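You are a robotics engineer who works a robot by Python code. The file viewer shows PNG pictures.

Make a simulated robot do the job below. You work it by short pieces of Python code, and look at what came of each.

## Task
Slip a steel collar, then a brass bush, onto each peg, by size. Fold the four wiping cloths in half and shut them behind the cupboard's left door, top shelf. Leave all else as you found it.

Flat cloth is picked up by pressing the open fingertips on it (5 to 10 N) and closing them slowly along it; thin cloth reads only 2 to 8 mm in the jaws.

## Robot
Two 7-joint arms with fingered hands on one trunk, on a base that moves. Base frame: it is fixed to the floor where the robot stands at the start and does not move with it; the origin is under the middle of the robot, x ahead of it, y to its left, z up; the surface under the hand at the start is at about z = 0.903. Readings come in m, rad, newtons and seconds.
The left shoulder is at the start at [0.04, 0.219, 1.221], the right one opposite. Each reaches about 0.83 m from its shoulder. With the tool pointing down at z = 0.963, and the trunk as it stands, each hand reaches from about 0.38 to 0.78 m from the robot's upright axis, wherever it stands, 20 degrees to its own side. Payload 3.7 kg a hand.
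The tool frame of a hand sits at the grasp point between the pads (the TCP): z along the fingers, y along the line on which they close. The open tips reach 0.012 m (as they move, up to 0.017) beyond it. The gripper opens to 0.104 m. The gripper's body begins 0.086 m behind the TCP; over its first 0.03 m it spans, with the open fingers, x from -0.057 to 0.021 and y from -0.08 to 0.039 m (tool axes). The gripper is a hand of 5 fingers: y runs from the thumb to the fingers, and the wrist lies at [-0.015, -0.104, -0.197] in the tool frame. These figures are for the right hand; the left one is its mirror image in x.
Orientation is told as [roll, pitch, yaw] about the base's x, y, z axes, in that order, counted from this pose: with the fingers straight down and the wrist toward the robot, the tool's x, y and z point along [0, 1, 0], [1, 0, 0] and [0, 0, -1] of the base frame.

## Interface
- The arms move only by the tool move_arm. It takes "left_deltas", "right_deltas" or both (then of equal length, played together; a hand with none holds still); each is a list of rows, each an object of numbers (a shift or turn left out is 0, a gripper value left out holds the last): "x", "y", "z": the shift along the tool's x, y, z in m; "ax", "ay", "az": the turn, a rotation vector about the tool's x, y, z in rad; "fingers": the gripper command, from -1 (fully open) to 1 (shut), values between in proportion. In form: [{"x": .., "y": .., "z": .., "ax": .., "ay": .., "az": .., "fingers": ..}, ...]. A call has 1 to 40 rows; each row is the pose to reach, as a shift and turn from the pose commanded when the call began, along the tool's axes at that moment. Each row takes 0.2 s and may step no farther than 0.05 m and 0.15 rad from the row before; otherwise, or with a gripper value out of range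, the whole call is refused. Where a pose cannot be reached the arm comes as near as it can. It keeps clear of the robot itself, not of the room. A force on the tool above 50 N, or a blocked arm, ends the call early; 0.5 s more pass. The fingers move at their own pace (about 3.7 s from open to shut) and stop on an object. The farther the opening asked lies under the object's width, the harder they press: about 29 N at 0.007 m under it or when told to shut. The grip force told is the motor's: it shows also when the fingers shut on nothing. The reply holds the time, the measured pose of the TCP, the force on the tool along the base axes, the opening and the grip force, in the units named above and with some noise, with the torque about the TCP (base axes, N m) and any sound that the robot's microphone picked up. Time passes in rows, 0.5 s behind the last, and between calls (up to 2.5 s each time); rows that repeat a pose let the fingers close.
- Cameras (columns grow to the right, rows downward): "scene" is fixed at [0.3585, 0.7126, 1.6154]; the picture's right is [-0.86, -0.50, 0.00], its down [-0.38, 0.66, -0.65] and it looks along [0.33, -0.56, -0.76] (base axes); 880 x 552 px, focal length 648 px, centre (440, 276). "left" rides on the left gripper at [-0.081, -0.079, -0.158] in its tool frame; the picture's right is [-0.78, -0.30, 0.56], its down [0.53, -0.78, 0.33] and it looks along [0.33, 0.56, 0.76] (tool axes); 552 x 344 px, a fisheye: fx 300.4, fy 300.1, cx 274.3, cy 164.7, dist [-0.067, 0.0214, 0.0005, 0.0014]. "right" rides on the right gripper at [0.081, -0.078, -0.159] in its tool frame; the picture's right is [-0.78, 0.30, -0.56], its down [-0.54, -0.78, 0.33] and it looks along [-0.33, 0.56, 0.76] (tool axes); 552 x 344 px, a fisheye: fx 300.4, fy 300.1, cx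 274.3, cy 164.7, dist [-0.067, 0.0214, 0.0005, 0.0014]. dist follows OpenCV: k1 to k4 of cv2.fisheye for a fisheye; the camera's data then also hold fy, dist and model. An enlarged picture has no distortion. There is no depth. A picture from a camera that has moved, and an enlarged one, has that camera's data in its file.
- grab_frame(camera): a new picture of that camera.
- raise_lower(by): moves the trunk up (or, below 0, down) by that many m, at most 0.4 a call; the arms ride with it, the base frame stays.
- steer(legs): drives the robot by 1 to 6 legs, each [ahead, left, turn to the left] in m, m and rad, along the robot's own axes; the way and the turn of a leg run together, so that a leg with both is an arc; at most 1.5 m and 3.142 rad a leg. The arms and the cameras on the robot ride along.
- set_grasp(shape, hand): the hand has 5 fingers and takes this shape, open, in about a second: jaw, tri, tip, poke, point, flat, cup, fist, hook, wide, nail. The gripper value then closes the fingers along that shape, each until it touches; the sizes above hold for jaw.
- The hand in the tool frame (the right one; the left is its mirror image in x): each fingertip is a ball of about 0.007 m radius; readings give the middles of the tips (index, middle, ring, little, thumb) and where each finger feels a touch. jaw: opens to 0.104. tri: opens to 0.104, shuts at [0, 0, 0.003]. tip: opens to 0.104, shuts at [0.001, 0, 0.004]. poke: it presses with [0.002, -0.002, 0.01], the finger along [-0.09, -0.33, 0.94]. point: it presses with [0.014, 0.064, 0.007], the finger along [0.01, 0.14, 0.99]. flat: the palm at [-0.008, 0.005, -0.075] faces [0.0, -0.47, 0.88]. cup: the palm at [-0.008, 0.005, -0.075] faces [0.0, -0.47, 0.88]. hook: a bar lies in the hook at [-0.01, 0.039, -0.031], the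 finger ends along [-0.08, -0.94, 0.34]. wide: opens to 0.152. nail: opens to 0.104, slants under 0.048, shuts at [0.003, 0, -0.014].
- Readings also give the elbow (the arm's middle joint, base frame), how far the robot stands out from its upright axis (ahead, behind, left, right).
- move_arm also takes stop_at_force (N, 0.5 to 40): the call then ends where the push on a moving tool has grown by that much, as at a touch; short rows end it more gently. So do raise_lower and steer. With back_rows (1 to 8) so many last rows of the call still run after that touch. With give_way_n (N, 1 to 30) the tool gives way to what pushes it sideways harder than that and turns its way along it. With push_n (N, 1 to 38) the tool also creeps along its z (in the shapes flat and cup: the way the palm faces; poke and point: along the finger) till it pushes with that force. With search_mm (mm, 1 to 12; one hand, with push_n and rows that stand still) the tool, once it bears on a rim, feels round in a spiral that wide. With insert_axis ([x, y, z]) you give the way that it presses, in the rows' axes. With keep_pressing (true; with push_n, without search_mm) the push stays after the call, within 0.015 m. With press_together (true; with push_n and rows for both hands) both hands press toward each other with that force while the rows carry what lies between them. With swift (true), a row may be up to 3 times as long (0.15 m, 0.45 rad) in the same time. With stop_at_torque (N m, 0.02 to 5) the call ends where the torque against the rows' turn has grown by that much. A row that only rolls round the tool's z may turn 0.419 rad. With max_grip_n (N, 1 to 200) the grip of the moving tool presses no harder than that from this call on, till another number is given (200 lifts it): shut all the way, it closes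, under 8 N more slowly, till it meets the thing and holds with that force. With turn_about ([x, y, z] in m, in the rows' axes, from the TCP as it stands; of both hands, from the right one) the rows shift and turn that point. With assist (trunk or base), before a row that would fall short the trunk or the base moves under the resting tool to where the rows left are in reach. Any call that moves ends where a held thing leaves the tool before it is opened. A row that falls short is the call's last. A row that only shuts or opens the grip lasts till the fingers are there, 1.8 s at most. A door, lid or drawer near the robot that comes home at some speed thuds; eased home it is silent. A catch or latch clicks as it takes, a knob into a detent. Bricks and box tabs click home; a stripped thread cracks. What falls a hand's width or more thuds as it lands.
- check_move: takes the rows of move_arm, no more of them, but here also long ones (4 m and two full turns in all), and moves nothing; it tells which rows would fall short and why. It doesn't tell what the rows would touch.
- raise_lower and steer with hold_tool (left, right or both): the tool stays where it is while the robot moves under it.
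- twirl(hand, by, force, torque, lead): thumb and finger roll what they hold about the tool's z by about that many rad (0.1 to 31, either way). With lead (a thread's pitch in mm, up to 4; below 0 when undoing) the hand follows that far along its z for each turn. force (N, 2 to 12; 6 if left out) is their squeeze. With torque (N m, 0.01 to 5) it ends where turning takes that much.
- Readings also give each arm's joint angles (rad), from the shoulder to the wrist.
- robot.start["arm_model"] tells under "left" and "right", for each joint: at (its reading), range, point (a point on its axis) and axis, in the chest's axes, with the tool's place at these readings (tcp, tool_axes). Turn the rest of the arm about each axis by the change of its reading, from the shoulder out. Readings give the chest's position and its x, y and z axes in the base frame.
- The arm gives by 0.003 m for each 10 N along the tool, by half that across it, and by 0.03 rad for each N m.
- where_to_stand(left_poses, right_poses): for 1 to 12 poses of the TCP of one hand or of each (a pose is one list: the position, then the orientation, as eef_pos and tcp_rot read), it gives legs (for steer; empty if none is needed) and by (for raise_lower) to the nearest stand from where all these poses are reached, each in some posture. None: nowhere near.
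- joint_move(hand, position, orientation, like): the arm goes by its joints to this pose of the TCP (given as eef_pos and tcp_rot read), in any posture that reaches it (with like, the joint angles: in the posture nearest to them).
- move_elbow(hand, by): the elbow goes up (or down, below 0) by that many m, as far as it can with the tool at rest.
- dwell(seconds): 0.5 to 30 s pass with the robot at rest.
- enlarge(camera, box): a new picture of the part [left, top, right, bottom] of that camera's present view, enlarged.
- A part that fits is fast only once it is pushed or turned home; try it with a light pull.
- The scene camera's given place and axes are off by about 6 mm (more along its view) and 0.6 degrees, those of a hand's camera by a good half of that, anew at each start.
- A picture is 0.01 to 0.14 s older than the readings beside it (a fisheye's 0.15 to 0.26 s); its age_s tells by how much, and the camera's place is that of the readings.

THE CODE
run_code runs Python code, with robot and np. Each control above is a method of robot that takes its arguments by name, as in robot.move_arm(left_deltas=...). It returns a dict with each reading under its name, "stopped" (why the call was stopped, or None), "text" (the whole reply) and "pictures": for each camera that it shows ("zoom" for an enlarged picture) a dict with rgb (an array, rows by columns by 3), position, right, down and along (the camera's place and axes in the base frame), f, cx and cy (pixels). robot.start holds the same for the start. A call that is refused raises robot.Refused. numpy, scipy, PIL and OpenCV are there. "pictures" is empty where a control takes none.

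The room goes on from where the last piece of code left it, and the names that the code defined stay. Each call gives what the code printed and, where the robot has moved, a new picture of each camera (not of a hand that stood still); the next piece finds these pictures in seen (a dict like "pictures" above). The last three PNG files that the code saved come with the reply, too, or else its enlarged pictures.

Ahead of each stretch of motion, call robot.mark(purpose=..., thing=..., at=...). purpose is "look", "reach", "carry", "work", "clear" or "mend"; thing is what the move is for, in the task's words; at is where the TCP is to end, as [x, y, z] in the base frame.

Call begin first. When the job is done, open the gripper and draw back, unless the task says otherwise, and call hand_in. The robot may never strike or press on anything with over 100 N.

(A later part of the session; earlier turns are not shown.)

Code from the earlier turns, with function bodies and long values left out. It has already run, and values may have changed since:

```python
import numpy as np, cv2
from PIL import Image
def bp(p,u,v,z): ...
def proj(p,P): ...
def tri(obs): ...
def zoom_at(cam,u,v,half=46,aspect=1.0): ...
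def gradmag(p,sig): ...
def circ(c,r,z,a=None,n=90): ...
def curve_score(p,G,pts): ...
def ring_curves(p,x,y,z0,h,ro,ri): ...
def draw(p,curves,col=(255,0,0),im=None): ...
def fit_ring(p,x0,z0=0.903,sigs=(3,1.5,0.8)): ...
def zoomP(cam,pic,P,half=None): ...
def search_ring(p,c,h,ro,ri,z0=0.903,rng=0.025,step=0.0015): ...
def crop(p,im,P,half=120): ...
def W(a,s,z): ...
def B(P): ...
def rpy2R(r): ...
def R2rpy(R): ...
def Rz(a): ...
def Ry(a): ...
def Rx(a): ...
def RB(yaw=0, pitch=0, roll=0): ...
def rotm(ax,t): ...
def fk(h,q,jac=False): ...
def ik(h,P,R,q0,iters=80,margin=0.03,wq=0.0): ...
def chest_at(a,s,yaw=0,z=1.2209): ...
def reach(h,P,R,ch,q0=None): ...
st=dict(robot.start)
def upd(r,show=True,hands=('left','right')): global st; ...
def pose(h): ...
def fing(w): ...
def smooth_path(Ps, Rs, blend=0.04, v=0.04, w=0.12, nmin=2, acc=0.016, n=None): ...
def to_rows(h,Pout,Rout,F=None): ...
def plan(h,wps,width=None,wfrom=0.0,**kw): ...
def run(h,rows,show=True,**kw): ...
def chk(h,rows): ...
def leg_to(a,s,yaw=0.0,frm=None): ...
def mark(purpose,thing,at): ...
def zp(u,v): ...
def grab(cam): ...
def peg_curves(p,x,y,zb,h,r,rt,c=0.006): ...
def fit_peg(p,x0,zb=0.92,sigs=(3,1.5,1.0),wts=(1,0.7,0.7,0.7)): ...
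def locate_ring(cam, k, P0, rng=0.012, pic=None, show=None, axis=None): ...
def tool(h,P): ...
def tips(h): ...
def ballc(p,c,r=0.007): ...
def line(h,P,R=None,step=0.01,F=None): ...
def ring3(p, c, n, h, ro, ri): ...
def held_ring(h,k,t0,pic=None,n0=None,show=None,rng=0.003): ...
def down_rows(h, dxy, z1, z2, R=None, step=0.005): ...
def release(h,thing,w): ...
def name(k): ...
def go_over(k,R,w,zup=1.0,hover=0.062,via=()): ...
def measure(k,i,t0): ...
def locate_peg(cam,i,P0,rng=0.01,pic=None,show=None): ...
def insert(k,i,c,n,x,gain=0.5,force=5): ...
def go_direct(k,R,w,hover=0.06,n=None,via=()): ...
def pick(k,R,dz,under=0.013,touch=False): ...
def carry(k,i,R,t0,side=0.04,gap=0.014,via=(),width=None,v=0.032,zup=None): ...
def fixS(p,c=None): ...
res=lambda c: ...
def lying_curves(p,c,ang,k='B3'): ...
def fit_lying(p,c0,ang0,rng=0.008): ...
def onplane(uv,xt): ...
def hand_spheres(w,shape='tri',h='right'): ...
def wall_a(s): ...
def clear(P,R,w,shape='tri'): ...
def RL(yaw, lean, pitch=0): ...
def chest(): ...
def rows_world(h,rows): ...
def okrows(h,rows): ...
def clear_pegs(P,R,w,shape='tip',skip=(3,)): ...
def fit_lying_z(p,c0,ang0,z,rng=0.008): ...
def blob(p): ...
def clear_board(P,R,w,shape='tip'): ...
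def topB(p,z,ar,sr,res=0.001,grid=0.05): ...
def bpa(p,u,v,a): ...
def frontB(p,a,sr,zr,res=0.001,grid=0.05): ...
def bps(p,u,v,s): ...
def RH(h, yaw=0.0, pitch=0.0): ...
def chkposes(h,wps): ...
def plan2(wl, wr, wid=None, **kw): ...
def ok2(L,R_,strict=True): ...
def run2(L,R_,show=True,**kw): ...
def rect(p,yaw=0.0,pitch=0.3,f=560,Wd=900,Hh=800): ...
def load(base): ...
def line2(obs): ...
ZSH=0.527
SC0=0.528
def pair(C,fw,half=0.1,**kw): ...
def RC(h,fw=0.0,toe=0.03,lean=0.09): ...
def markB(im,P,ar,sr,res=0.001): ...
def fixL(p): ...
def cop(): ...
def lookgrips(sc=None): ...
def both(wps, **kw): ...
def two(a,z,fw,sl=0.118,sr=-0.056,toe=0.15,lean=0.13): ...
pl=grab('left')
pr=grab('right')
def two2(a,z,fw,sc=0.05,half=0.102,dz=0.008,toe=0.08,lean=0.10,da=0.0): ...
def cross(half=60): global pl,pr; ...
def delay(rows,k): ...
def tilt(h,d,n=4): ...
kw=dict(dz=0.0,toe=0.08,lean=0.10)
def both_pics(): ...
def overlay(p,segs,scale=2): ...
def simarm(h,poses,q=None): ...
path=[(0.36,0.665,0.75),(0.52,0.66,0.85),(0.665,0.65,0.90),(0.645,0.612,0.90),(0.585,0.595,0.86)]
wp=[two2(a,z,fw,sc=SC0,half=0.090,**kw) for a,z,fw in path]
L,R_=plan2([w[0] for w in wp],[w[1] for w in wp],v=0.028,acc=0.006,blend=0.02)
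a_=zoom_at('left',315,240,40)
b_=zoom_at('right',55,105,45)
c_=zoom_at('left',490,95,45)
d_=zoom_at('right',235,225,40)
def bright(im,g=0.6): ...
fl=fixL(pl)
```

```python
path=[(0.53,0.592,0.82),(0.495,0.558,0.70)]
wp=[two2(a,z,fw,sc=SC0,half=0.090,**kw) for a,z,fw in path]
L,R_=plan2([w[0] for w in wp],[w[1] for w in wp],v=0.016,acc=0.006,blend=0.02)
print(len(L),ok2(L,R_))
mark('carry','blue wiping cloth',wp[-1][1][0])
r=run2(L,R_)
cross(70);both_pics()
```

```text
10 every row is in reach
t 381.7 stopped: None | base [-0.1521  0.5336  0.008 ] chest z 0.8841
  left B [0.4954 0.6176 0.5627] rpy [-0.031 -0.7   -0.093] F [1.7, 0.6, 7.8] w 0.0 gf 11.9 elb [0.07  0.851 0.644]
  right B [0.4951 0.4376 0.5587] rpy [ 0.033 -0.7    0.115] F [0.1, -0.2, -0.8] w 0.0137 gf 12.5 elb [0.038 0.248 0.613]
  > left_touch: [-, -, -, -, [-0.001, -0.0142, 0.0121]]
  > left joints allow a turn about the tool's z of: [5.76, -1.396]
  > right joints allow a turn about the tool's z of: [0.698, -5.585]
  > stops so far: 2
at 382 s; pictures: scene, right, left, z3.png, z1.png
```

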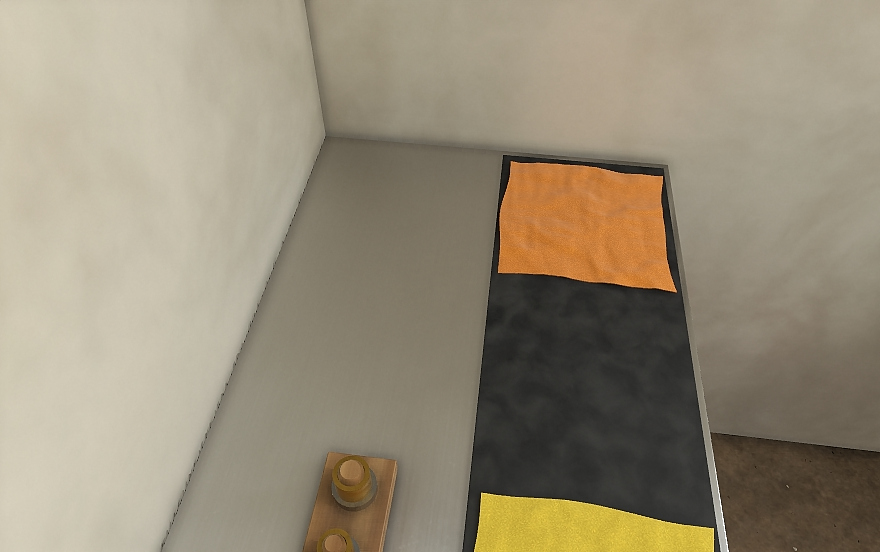

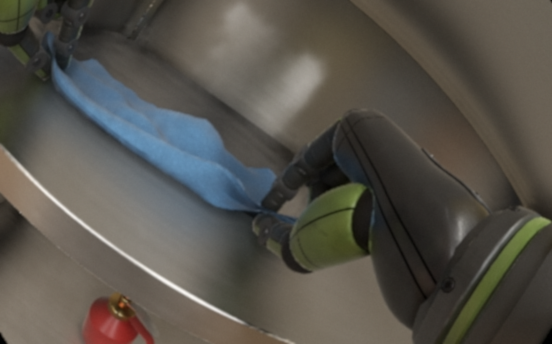

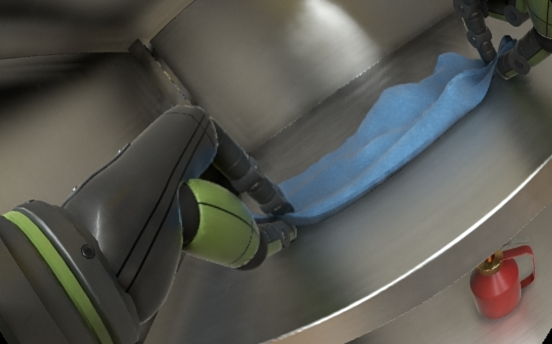

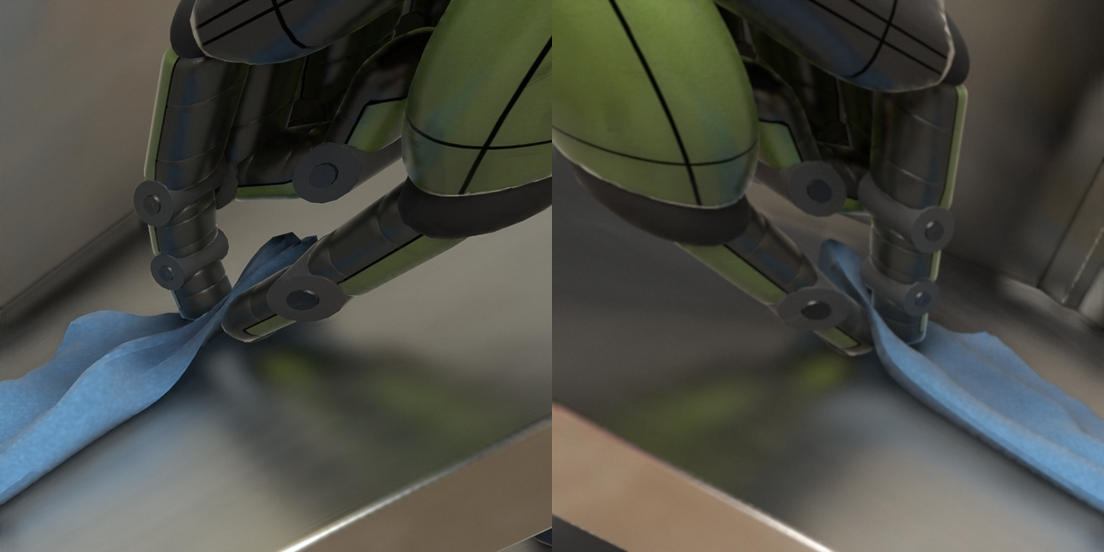

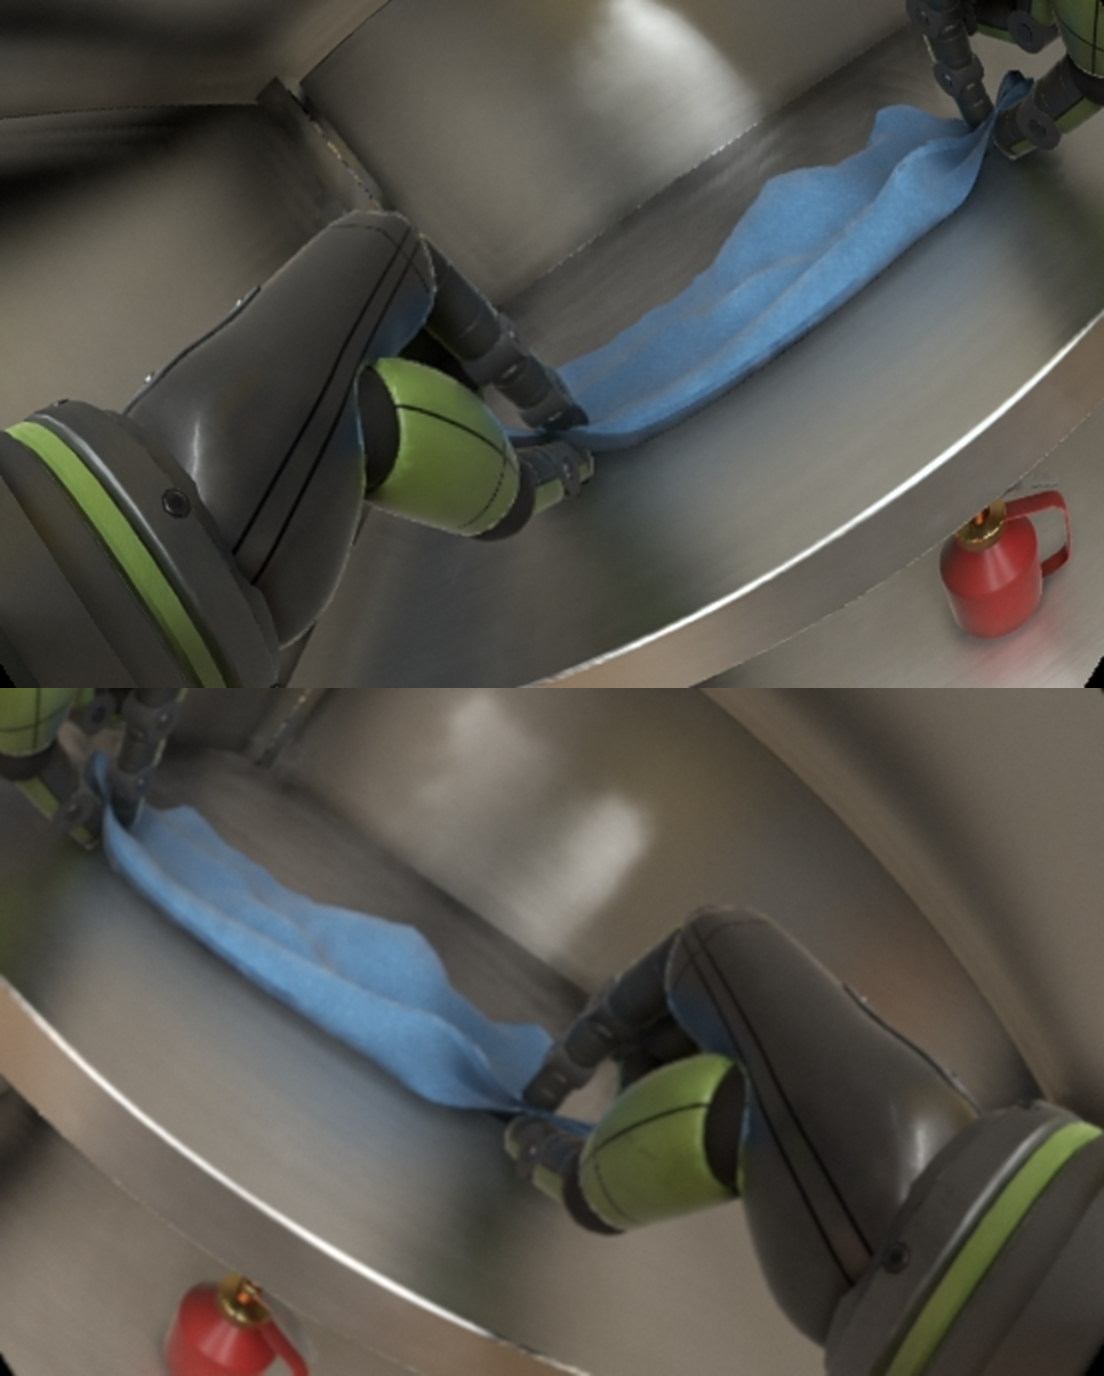

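```python
ZSH=0.541
# rise a little and open, then slide the thumbs out from under the fold
wp=[two2(0.493,0.574,0.66,sc=SC0,half=0.090,**kw)]
L,R_=plan2([w[0] for w in wp],[w[1] for w in wp],n=3)
for rows in (L,R_):
    rows+= [dict(rows[-1]) for _ in range(3)]
    for q in rows[1:]: q['fingers']=fing(0.03)
print(len(L),ok2(L,R_))
mark('clear','blue wiping cloth',W(0.42,SC0-0.09,0.63))
r=run2(L,R_)
cross(70);both_pics()
```

```text
6 every row is in reach
t 383.4 stopped: None | base [-0.1521  0.5336  0.008 ] chest z 0.8839
  left B [0.4928 0.6191 0.5696] rpy [-0.036 -0.658 -0.089] F [0.3, -0.4, 0.7] w 0.0316 gf 0.0 elb [0.075 0.856 0.65 ]
  right B [0.4932 0.4379 0.5734] rpy [ 0.042 -0.66   0.109] F [0.0, -0.3, -0.7] w 0.0289 gf 0.1 elb [0.048 0.239 0.621]
  > left_touch: [-, -, -, -, [-0.0041, -0.0263, 0.0123]]
  > left joints allow a turn about the tool's z of: [5.76, -1.571]
  > right joints allow a turn about the tool's z of: [0.698, -5.76]
  > stops so far: 2
at 383 s; pictures: scene, right, left, z3.png, z1.png
```

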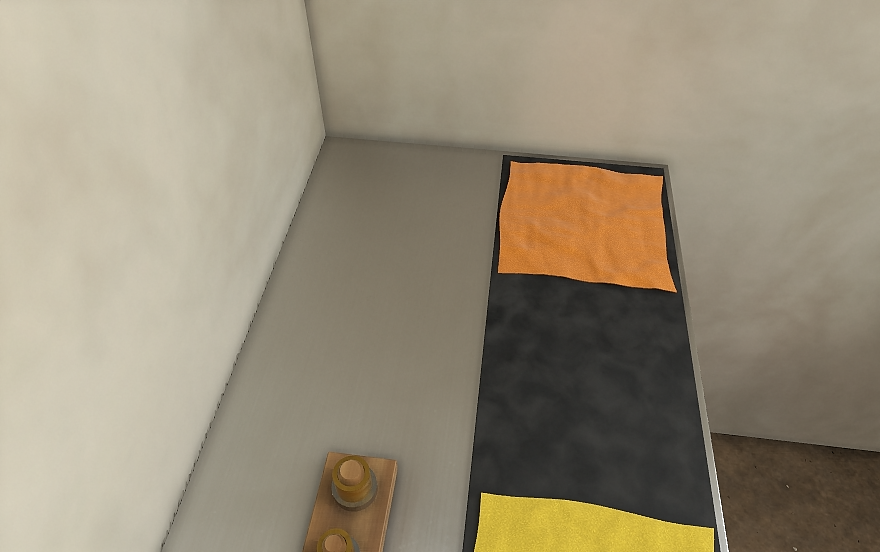

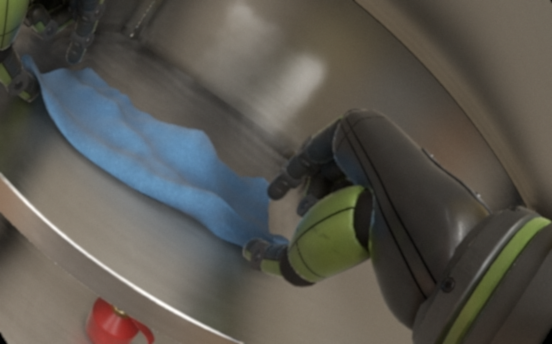

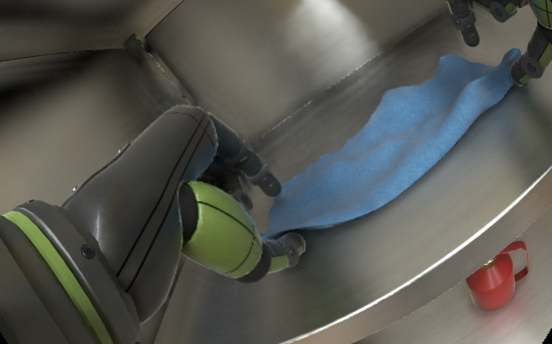

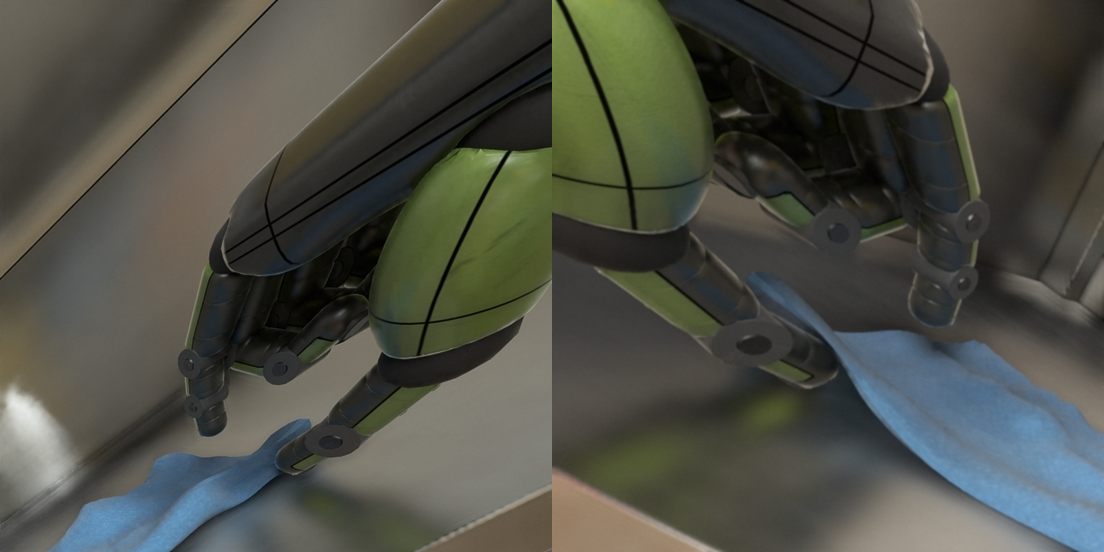

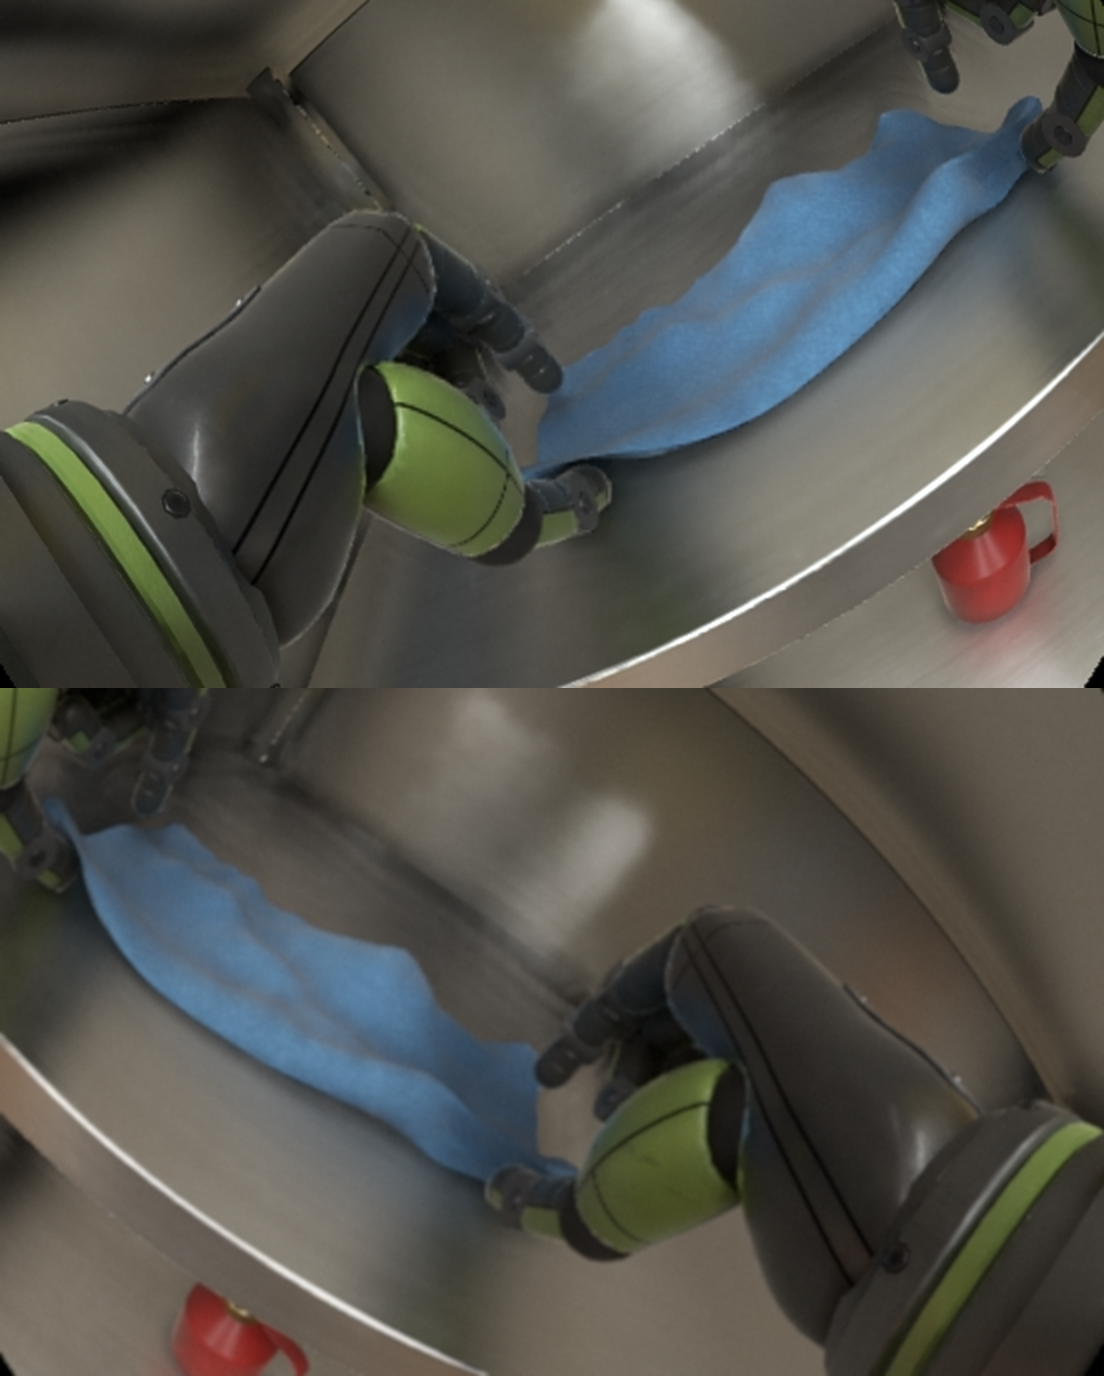

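```python
wp=[two2(0.45,0.578,0.64,sc=SC0,half=0.090,**kw),two2(0.40,0.67,0.55,sc=SC0,half=0.095,**kw)]
L,R_=plan2([w[0] for w in wp],[w[1] for w in wp],v=0.025,acc=0.008,blend=0.02)
print(len(L),ok2(L,R_))
mark('clear','blue wiping cloth',wp[-1][1][0])
r=run2(L,R_)
pl=grab('left');pr=grab('right');both_pics()
def shelf_look(P=None,half=110):
    P=W(0.55,SC0,ZSH) if P is None else P
    a_=zoomP('left',pl,P,half);b_=zoomP('right',pr,P,half)
    Image.fromarray(np.hstack([a_['rgb'],b_['rgb']])).save('z2.png')
    Image.fromarray(np.hstack([topB(fixL(a_),ZSH+0.006,(0.40,0.72),(0.36,0.70),0.0006),topB(b_,ZSH+0.006,(0.40,0.72),(0.36,0.70),0.0006)])).save('z3.png')
shelf_look()
```

```text
10 every row is in reach
t 386.4 stopped: None | base [-0.1521  0.5336  0.008 ] chest z 0.8833
  left B [0.4003 0.6233 0.6699] rpy [-0.051 -0.543 -0.09 ] F [0.2, -0.5, -0.1] w 0.03 gf 0.0 elb [0.075 0.899 0.673]
  right B [0.4007 0.433  0.6699] rpy [ 0.056 -0.544  0.102] F [0.1, -0.2, -0.6] w 0.0289 gf 0.1 elb [0.045 0.2   0.634]
  > left joints allow a turn about the tool's z of: [4.363, -1.571]
  > right joints allow a turn about the tool's z of: [1.222, -4.363]
  > stops so far: 2
at 386 s; pictures: scene, right, left, z1.png, z2.png, z3.png
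```

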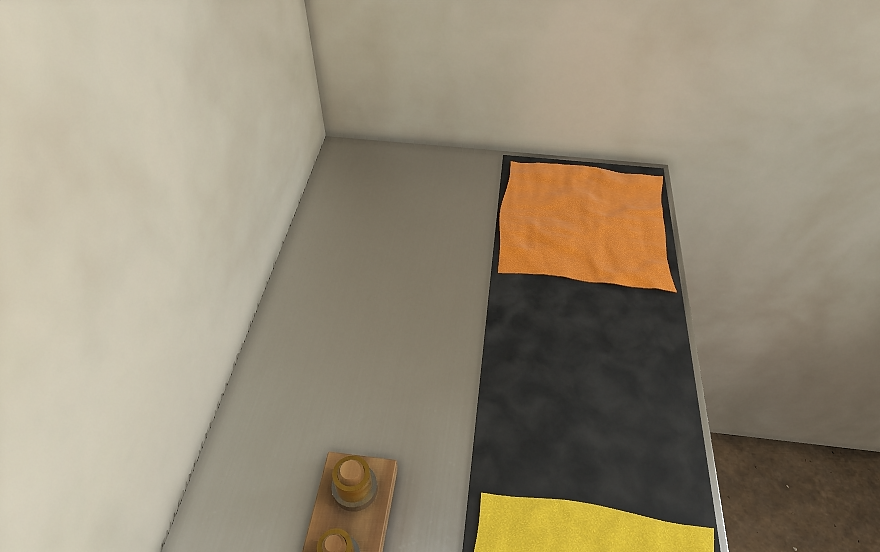

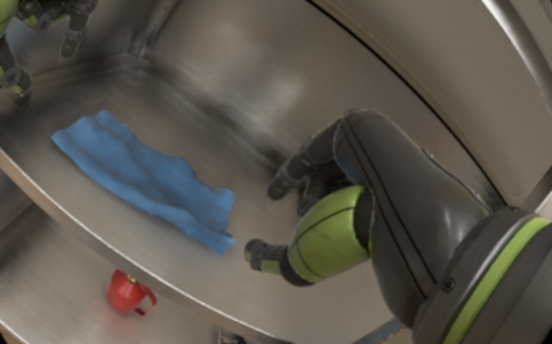

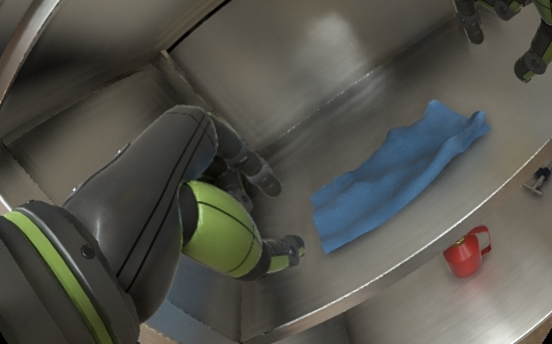

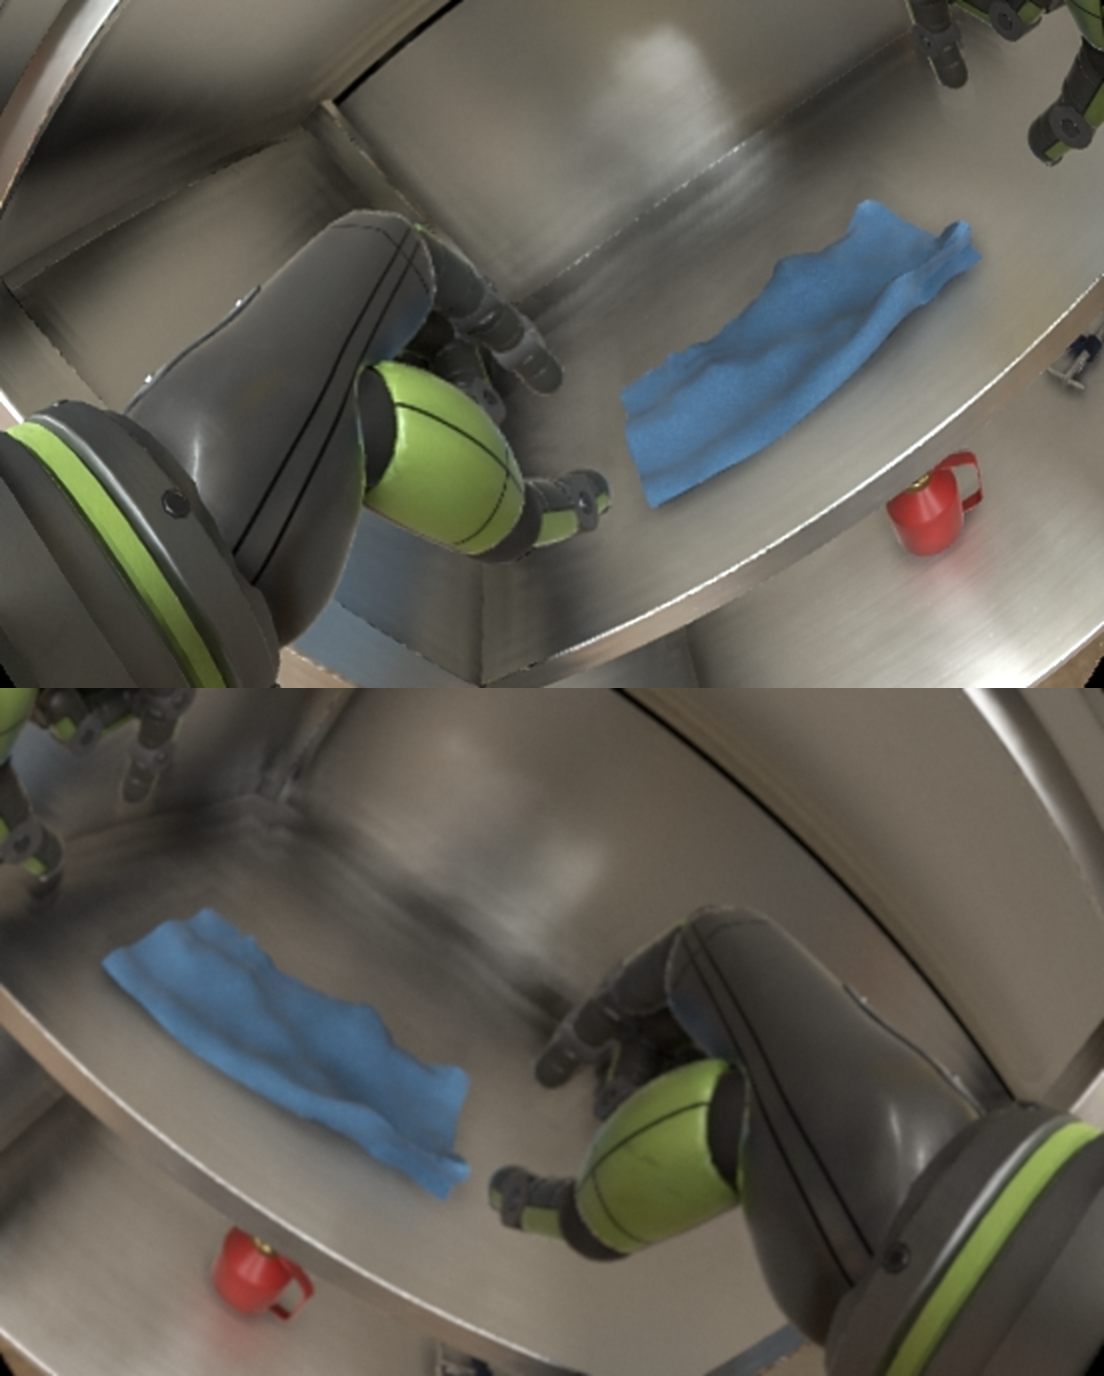

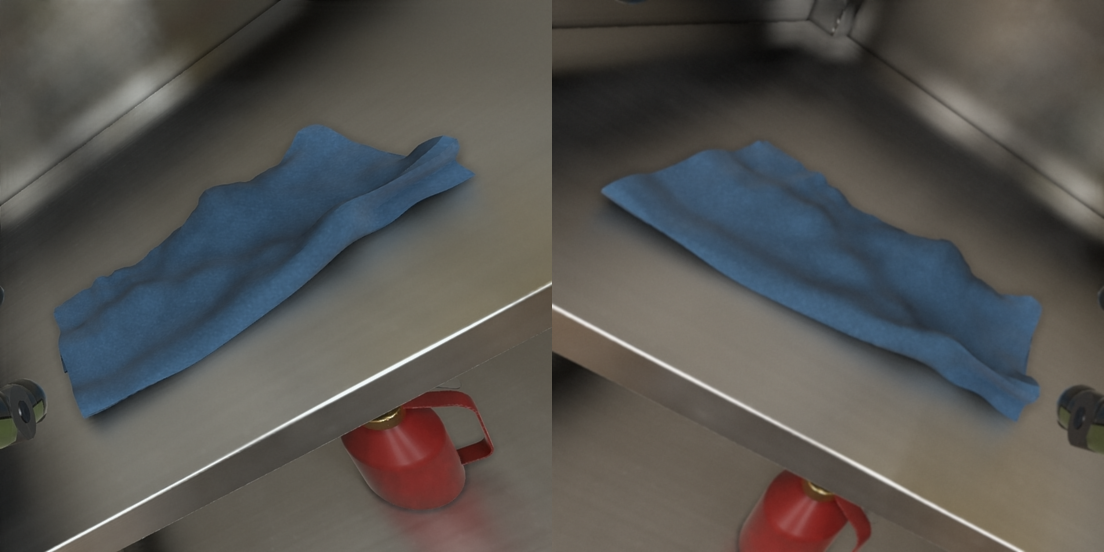

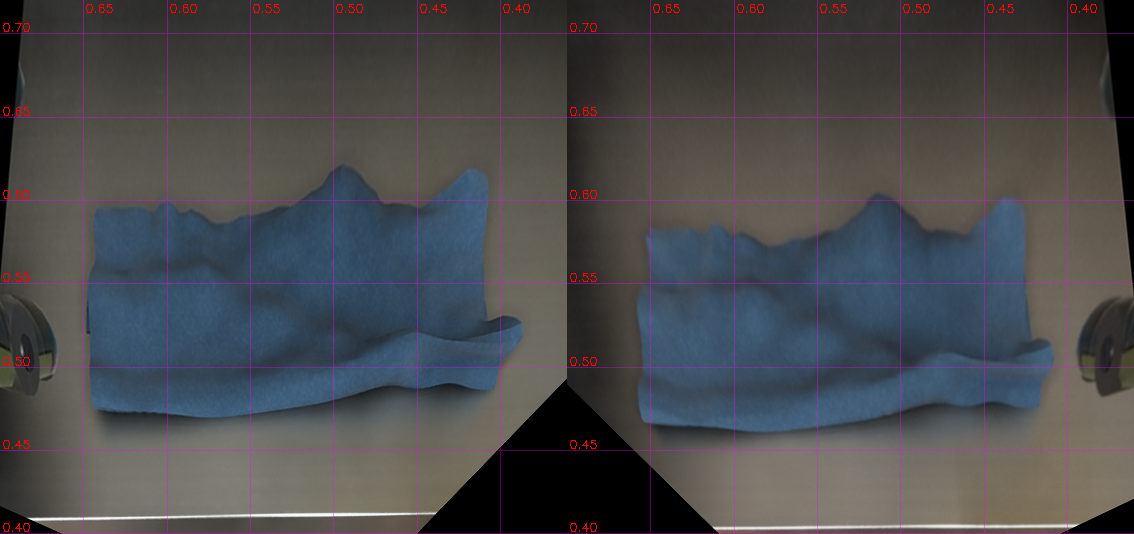

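```python
ims=[zoomP('left',pl,W(0.53,0.63,ZSH+0.005),30)['rgb'],zoomP('right',pr,W(0.53,0.63,ZSH+0.005),36)['rgb'],zoomP('left',pl,W(0.54,0.44,ZSH+0.005),36)['rgb'],zoomP('right',pr,W(0.53,0.45,ZSH+0.005),40)['rgb']]
Image.fromarray(bright(np.vstack([np.hstack(ims[:2]),np.hstack(ims[2:])]),0.7)).save('z1.png')
```

```text
at 386 s; pictures: z1.png
```

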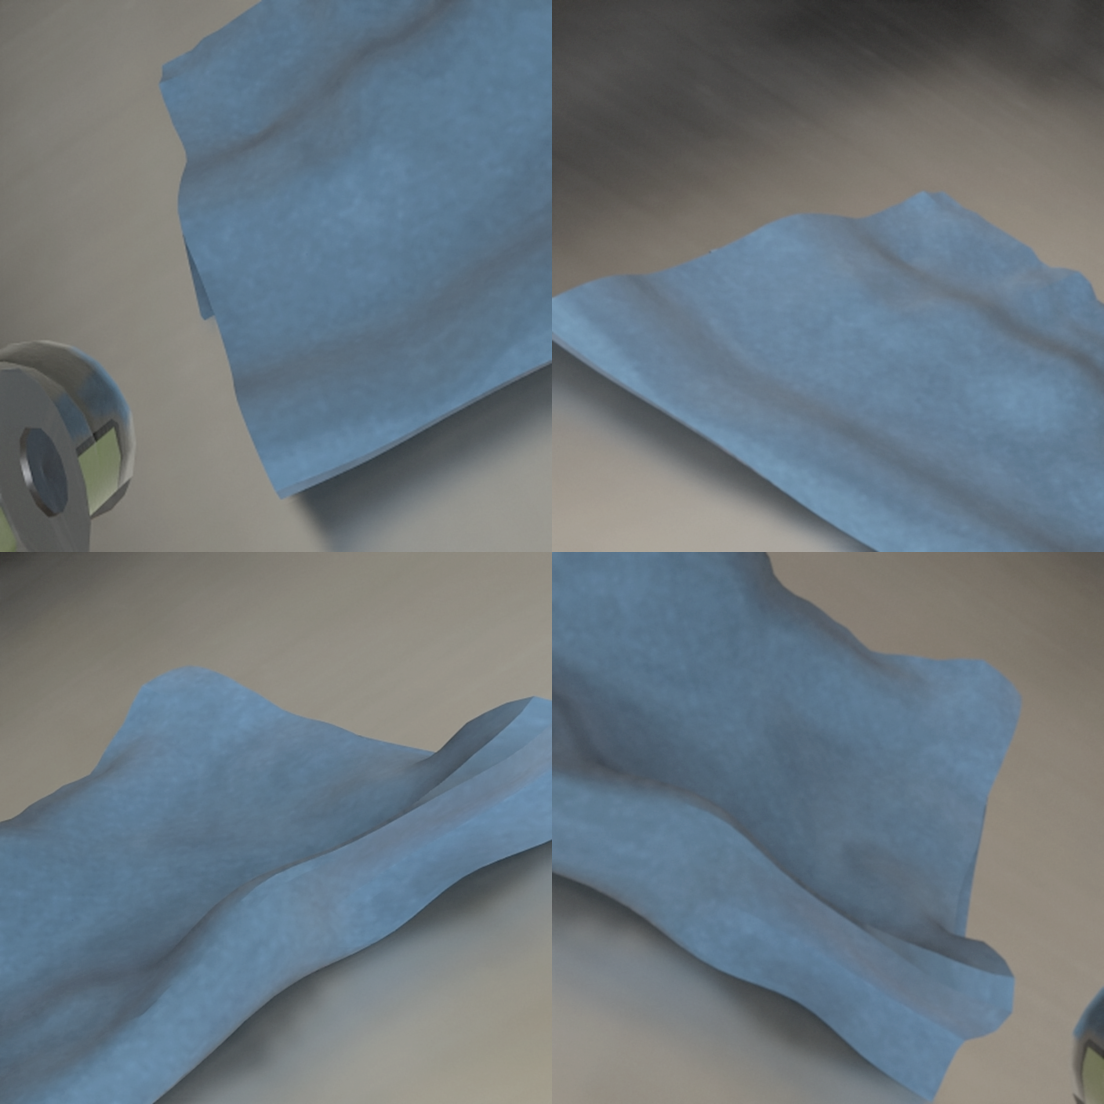

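```python
BOX={'top':((0.325,0.95),(-0.4,0.79),(0.86,0.90)),'rail':((0.345,0.41),(-0.4,0.79),(0.835,0.86)),'ljamb':((0.35,0.95),(0.75,0.79),(0.0,0.86)),
 'door':((0.355,0.40),(-0.2,0.306),(0.1,0.86)),'handle':((0.312,0.36),(0.255,0.275),(0.57,0.685)),'shelf':((0.402,0.92),(-0.4,0.77),(0.51,ZSH)),'wood':((0.28,0.95),(0.79,2),(0.0,0.86))}
def boxd(p,b):
    d=np.array([max(b[i][0]-p[i],0,p[i]-b[i][1]) for i in range(3)]);return np.linalg.norm(d)
def clear_cup(h,poses,w=0.0,ch=None,q=None,skip=()):
    ch=chest() if ch is None else ch;q=np.array(st[h+'_joint angles']) if q is None else q
    S=hand_spheres(w,'tip',h);best={};emax=0
    for P,R in poses:
        q,e,pts=reach(h,P,R,ch,q);emax=max(emax,e)
        sp=[(P+R@s_[:3],s_[3],'hand%d'%i) for i,s_ in enumerate(S)]
        sp+=[(pts[3]*(1-t)+pts[5]*t,0.055 if t==0 else 0.046,'fore') for t in np.linspace(0,1,8)]+[(pts[1]*(1-t)+pts[3]*t,0.055,'upper') for t in np.linspace(0,1,6)]
        for c,r_,nm in sp:
            c=B(c)
            for k,b in BOX.items():
                if k in skip: continue
                d=boxd(c,b)-r_
                if k not in best or d<best[k][0]: best[k]=(round(d,3),nm,B(P).round(3).tolist())
    return round(emax,4),q,{k:v for k,v in best.items() if v[0]<0.05}
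def interp(wps,n=5):
    out=[]
    for a_,b_ in zip(wps[:-1],wps[1:]):
        for t in np.linspace(0,1,n): out.append(tuple(np.array(a_)*(1-t)+np.array(b_)*t))
    return out
ch=chest_at(-0.09,0.53,0.008,0.883)
seq={'pick':[(0.46,0.67,0.55),(0.485,0.59,0.15),(0.485,0.555,0.02)],'out':[(0.485,0.555,0.02),(0.47,0.60,0.35),(0.43,0.665,0.65),(0.32,0.66,0.55),(0.31,0.60,0.45)],'in':[(0.31,0.60,0.45),(0.45,0.595,0.45),(0.65,0.59,0.4),(0.69,0.565,0.3)]}
for i,h in enumerate(('left','right')):
    q=None
    for k,v in seq.items():
        e,q,b=clear_cup(h,[two2(a,z,fw,sc=SC0,half=0.092,**kw)[i] for a,z,fw in interp(v)],0.03 if k=='pick' else 0,ch,q);print(h,k,e,q.round(2),b)
```

```text
left pick 0.0001 [ 0.8   0.39 -0.87  1.56  0.46 -1.27  0.77] {'top': (np.float64(0.027), 'hand9', [0.473, 0.62, 0.63]), 'rail': (np.float64(0.007), 'hand9', [0.479, 0.62, 0.61]), 'ljamb': (np.float64(-0.001), 'fore', [0.485, 0.62, 0.555]), 'shelf': (np.float64(0.002), 'hand4', [0.485, 0.62, 0.555]), 'wood': (np.float64(-0.019), 'fore', [0.485, 0.62, 0.555])}
left out 0.0033 [ 0.33  0.63 -0.98  2.41 -0.29 -1.4   1.09] {'rail': (np.float64(0.029), 'hand9', [0.478, 0.62, 0.578]), 'ljamb': (np.float64(-0.001), 'fore', [0.485, 0.62, 0.555]), 'shelf': (np.float64(0.002), 'hand4', [0.485, 0.62, 0.555]), 'wood': (np.float64(-0.019), 'fore', [0.485, 0.62, 0.555])}
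left in 0.0059 [ 1.26 -0.1  -0.88  0.13  0.72 -0.4   0.22] {'top': (np.float64(0.034), 'fore', [0.69, 0.62, 0.565]), 'rail': (np.float64(0.014), 'fore', [0.69, 0.62, 0.565]), 'ljamb': (np.float64(-0.025), 'fore', [0.66, 0.62, 0.584]), 'shelf': (np.float64(0.01), 'hand4', [0.69, 0.62, 0.565]), 'wood': (np.float64(-0.025), 'fore', [0.6, 0.62, 0.591])}
right pick 0.0 [ 0.67  0.29 -0.62  1.57  0.35 -1.34  0.57] {'top': (np.float64(0.027), 'hand9', [0.473, 0.436, 0.63]), 'rail': (np.float64(0.007), 'hand9', [0.479, 0.436, 0.61]), 'door': (np.float64(0.011), 'fore', [0.485, 0.436, 0.555]), 'handle': (np.float64(0.015), 'fore', [0.485, 0.436, 0.555]), 'shelf': (np.float64(0.002), 'hand4', [0.485, 0.436, 0.555])}
right out 0.0072 [ 0.07  0.47 -0.7   2.42 -0.29 -1.29  0.79] {'rail': (np.float64(0.029), 'hand9', [0.478, 0.436, 0.578]), 'door': (np.float64(0.011), 'fore', [0.485, 0.436, 0.555]), 'handle': (np.float64(0.015), 'fore', [0.485, 0.436, 0.555]), 'shelf': (np.float64(0.002), 'hand4', [0.485, 0.436, 0.555])}
right in 0.0029 [ 1.25 -0.09 -0.63  0.13  0.55 -0.41  0.12] {'top': (np.float64(0.033), 'fore', [0.69, 0.436, 0.565]), 'rail': (np.float64(0.013), 'fore', [0.69, 0.436, 0.565]), 'door': (np.float64(-0.015), 'fore', [0.66, 0.436, 0.584]), 'handle': (np.float64(-0.0), 'fore', [0.6, 0.436, 0.591]), 'shelf': (np.float64(0.01), 'hand4', [0.69, 0.436, 0.565])}
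at 386 s; pictures: none, as the robot has not moved
```

```python
seq={'pick':[(0.40,0.67,0.55),(0.455,0.61,0.4),(0.485,0.575,0.15),(0.485,0.555,0.02)],'out':[(0.485,0.555,0.02),(0.475,0.59,0.3),(0.44,0.665,0.6),(0.33,0.66,0.5),(0.32,0.595,0.4)],'in':[(0.32,0.595,0.4),(0.45,0.595,0.4),(0.61,0.595,0.4),(0.635,0.565,0.4)]}
for i,h in enumerate(('left','right')):
    q=None
    for k,v in seq.items():
        e,q,b=clear_cup(h,[two2(a,z,fw,sc=SC0,half=0.092,**kw)[i] for a,z,fw in interp(v)],0.03 if k=='pick' else 0,None,q);print(h,k,e,q.round(2),{k_:(float(v_[0]),)+v_[1:] for k_,v_ in b.items()})
# heights of the fold from the two cameras
fl=fixL(pl)
for nm,o in (('fold left end',[(fl,327,252),(pr,52,137)]),('fold right end',[(fl,490,128),(pr,223.5,255)]),('ridge right end',[(fl,483,112),(pr,233,240)]),('far left',[(fl,311,197),(pr,103,111)]),('far right',[(fl,434,101),(pr,232,191)])):
    X,e=tri(o);print(nm,B(X),np.round(e,4))
```

```text
left pick 0.0001 [ 0.94  0.28 -0.89  1.23  0.52 -1.14  0.66] {'rail': (0.027, 'hand9', [0.485, 0.62, 0.575]), 'ljamb': (0.01, 'fore', [0.485, 0.62, 0.555]), 'shelf': (0.002, 'hand4', [0.485, 0.62, 0.555]), 'wood': (0.004, 'fore', [0.485, 0.62, 0.555])}
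left out 0.0 [ 0.5   0.57 -0.93  2.18 -0.08 -1.31  1.05] {'rail': (0.031, 'hand9', [0.48, 0.62, 0.572]), 'ljamb': (0.01, 'fore', [0.485, 0.62, 0.555]), 'shelf': (0.002, 'hand4', [0.485, 0.62, 0.555]), 'wood': (0.004, 'fore', [0.485, 0.62, 0.555])}
left in 0.0042 [ 1.23 -0.11 -0.9   0.13  0.6  -0.28  0.33] {'rail': (0.044, 'hand9', [0.53, 0.62, 0.595]), 'ljamb': (0.001, 'fore', [0.61, 0.62, 0.595]), 'shelf': (0.01, 'hand4', [0.635, 0.62, 0.565]), 'wood': (0.002, 'fore', [0.57, 0.62, 0.595])}
right pick 0.0001 [ 0.83  0.22 -0.64  1.25  0.41 -1.2   0.48] {'rail': (0.027, 'hand9', [0.485, 0.436, 0.575]), 'door': (0.021, 'fore', [0.485, 0.436, 0.555]), 'handle': (0.034, 'fore', [0.485, 0.436, 0.555]), 'shelf': (0.002, 'hand4', [0.485, 0.436, 0.555])}
right out 0.0 [ 0.28  0.46 -0.65  2.2  -0.07 -1.26  0.77] {'rail': (0.031, 'hand9', [0.48, 0.436, 0.572]), 'door': (0.021, 'fore', [0.485, 0.436, 0.555]), 'handle': (0.034, 'fore', [0.485, 0.436, 0.555]), 'shelf': (0.002, 'hand4', [0.485, 0.436, 0.555])}
right in 0.0005 [ 1.22 -0.08 -0.65  0.13  0.55 -0.28  0.12] {'rail': (0.044, 'fore', [0.635, 0.436, 0.565]), 'door': (0.009, 'fore', [0.616, 0.436, 0.587]), 'handle': (0.029, 'fore', [0.57, 0.436, 0.595]), 'shelf': (0.01, 'hand4', [0.635, 0.436, 0.565])}
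fold left end [0.4358 0.6286 0.5832] [0.002 0.002]
fold right end [0.4534 0.4252 0.5748] [0.0029 0.0029]
ridge right end [0.4551 0.4275 0.5959] [0.0025 0.0025]
far left [0.536  0.6303 0.5782] [0.0031 0.0031]
far right [0.5322 0.4442 0.593 ] [0.0023 0.0023]
at 386 s; pictures: none, as the robot has not moved
```

```python
def tuckq(h,by,q=None,P=None,R=None,ch=None):
    ch=chest() if ch is None else ch;q=np.array(st[h+'_joint angles']) if q is None else q.copy()
    if P is None: P,R=pose(h)
    q,e,pts=reach(h,P,R,ch,q);z0=pts[3][2]
    for it in range(400):
        J=fk(h,q,True)[3];n=np.linalg.svd(J)[2][-1]
        za=(fk(h,q+0.01*n)[2][3]-fk(h,q-0.01*n)[2][3])[2]
        q,e,pts=reach(h,P,R,ch,q+0.01*n*np.sign(za)*np.sign(by))
        if abs(pts[3][2]-z0)>=abs(by): break
    return q,B(pts[3])
for i,h,bys in ((0,'left',(-0.04,-0.06,-0.075)),(1,'right',(-0.02,-0.035))):
  for by in bys:
    q,el=tuckq(h,by);print(h,by,'elbow',el.round(3),q.round(2))
    for k,v in seq.items():
        e,q,b=clear_cup(h,[two2(a,z,fw,sc=SC0,half=0.092,**kw)[i] for a,z,fw in interp(v)],0.03 if k=='pick' else 0,None,q,skip=('shelf',));print('   ',k,e,q.round(2),{k_:float(v_[0]) for k_,v_ in b.items()})
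```

```text
left -0.04 elbow [0.049 0.857 0.634] [ 0.53  0.37 -0.65  2.04 -0.04 -1.22  0.72]
    pick 0.0001 [ 0.84  0.18 -0.65  1.23  0.38 -1.21  0.51] {'rail': 0.027, 'ljamb': 0.019, 'wood': 0.02}
    out 0.0 [ 0.31  0.41 -0.7   2.18 -0.12 -1.29  0.8 ] {'rail': 0.031, 'ljamb': 0.019, 'wood': 0.02}
    in 0.0042 [ 1.22 -0.12 -0.66  0.13  0.41 -0.29  0.28] {'rail': 0.044, 'ljamb': 0.008, 'wood': 0.016}
left -0.06 elbow [0.035 0.826 0.614] [ 0.45  0.26 -0.53  2.04 -0.07 -1.22  0.57]
    pick 0.0001 [ 0.79  0.11 -0.52  1.23  0.28 -1.24  0.42] {'rail': 0.027, 'ljamb': 0.025, 'wood': 0.032}
    out 0.0 [ 0.22  0.3  -0.58  2.18 -0.14 -1.27  0.64] {'rail': 0.031, 'ljamb': 0.025, 'wood': 0.032}
    in 0.0042 [ 1.21 -0.12 -0.53  0.13  0.31 -0.29  0.25] {'rail': 0.044, 'ljamb': 0.013, 'wood': 0.027}
left -0.075 elbow [0.02  0.788 0.599] [ 0.39  0.13 -0.42  2.04 -0.09 -1.2   0.41]
    pick 0.0001 [ 0.75  0.02 -0.37  1.23  0.18 -1.26  0.32] {'rail': 0.027, 'ljamb': 0.029, 'wood': 0.044}
    out 0.0 [ 0.14  0.16 -0.47  2.18 -0.16 -1.24  0.46] {'rail': 0.031, 'ljamb': 0.029, 'wood': 0.044}
    in 0.0042 [ 1.21 -0.13 -0.38  0.13  0.19 -0.29  0.21] {'rail': 0.044, 'ljamb': 0.018, 'wood': 0.039}
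right -0.02 elbow [0.031 0.233 0.613] [ 0.43  0.29 -0.48  2.06 -0.02 -1.2   0.54]
    pick 0.0001 [ 0.78  0.15 -0.5   1.25  0.32 -1.24  0.38] {'rail': 0.027, 'door': 0.025, 'handle': 0.041}
    out 0.0 [ 0.19  0.34 -0.53  2.2  -0.09 -1.25  0.6 ] {'rail': 0.031, 'door': 0.025, 'handle': 0.041}
    in 0.0005 [ 1.22 -0.09 -0.5   0.13  0.44 -0.29  0.09] {'rail': 0.044, 'door': 0.013, 'handle': 0.035}
right -0.035 elbow [0.019 0.27  0.598] [ 0.37  0.17 -0.37  2.06 -0.04 -1.19  0.38]
    pick 0.0001 [ 0.74  0.06 -0.36  1.25  0.22 -1.26  0.28] {'rail': 0.027, 'door': 0.028, 'handle': 0.049}
    out 0.0 [ 0.12  0.2  -0.42  2.2  -0.1  -1.23  0.43] {'rail': 0.031, 'door': 0.028, 'handle': 0.049}
    in 0.0005 [ 1.21 -0.1  -0.36  0.13  0.32 -0.29  0.05] {'rail': 0.044, 'door': 0.018, 'handle': 0.042}
at 386 s; pictures: none, as the robot has not moved
```

```python
mark('mend','blue wiping cloth',W(0.48,0.438,0.556))
r=upd(robot.move_elbow(hand='left',by=-0.07),False)
r=upd(robot.move_elbow(hand='right',by=-0.03))
wp=[two2(0.45,0.612,0.4,sc=0.5285,half=0.092,**kw),two2(0.474,0.578,0.12,sc=0.5285,half=0.0905,da=-0.006,**kw),two2(0.4755,0.560,0.012,sc=0.5285,half=0.0905,da=-0.006,**kw)]
L,R_=plan2([w[0] for w in wp],[w[1] for w in wp],wid=0.05,v=0.025,acc=0.008,blend=0.02,w=0.08)
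print(len(L),ok2(L,R_))
for h,rows in (('left',L),('right',R_)):
    e,q,b=clear_cup(h,rows_world(h,rows),0.05,skip=('shelf',));print(h,e,{k_:float(v_[0]) for k_,v_ in b.items()});assert min(v_[0] for v_ in b.values())>0.012
r=run2(L,R_)
assert r['stopped'] is None
r=run2([dict() for _ in range(6)],[dict() for _ in range(6)],push_n=5)
cop()
for h in ('left','right'): print(h,np.array([B(t) for t in tips(h)])[[0,4]].round(4))
cross(60);both_pics()
```

```text
t 388.5 stopped: None | base [-0.1521  0.5336  0.008 ] chest z 0.8832
  left B [0.3999 0.6223 0.6698] rpy [-0.051 -0.546 -0.084] F [-0.1, -0.3, -0.1] w 0.03 gf 0.0 elb [0.032 0.815 0.608]
  right B [0.4003 0.433  0.6703] rpy [ 0.056 -0.546  0.104] F [0.1, -0.2, -0.7] w 0.0289 gf 0.0 elb [0.027 0.246 0.607]
  > stops so far: 2
12 every row is in reach
left 0.0001 {'top': 0.045, 'rail': 0.021, 'ljamb': 0.03, 'wood': 0.037}
right 0.0001 {'top': 0.045, 'rail': 0.021, 'door': 0.028, 'handle': 0.046}
t 391.4 stopped: None | base [-0.1521  0.5336  0.008 ] chest z 0.8829
  left B [0.4692 0.6195 0.5594] rpy [-0.098 -0.011 -0.074] F [0.0, -0.4, -0.2] w 0.0488 gf 0.0 elb [0.121 0.808 0.678]
  right B [0.4815 0.4373 0.5594] rpy [ 0.094 -0.011  0.09 ] F [0.4, -0.2, -0.2] w 0.0484 gf 0.1 elb [0.126 0.259 0.682]
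  > left joints allow a turn about the tool's z of: [1.396, -1.571]
  > right joints allow a turn about the tool's z of: [1.396, -1.222]
  > stops so far: 2
t 392.7 stopped: None | base [-0.1521  0.5336  0.008 ] chest z 0.883
  left B [0.47   0.6189 0.557 ] rpy [-0.1   -0.019 -0.074] F [-0.7, 0.1, 5.8] w 0.0488 gf 0.0 elb [0.121 0.807 0.676]
  right B [0.4816 0.4382 0.556 ] rpy [ 0.094 -0.011  0.09 ] F [0.3, 0.1, 4.6] w 0.0495 gf 0.0 elb [0.126 0.261 0.681]
  > left_touch: [-, -, -, -, [0.0064, -0.0355, 0.0113]]
  > right_touch: [-, -, -, -, [-0.0059, -0.0364, 0.0103]]
  > left joints allow a turn about the tool's z of: [1.396, -1.396]
  > right joints allow a turn about the tool's z of: [1.396, -1.222]
  > stops so far: 2
left Fz 5.8 centre of push: a 0.027 s 0.006
right Fz 4.6 centre of push: a -0.018 s -0.004
left [[0.5011 0.6164 0.5546]
 [0.4375 0.6215 0.554 ]]
right [[0.5132 0.4404 0.552 ]
 [0.449  0.4358 0.5526]]
at 393 s; pictures: scene, right, left, z3.png, z1.png
```

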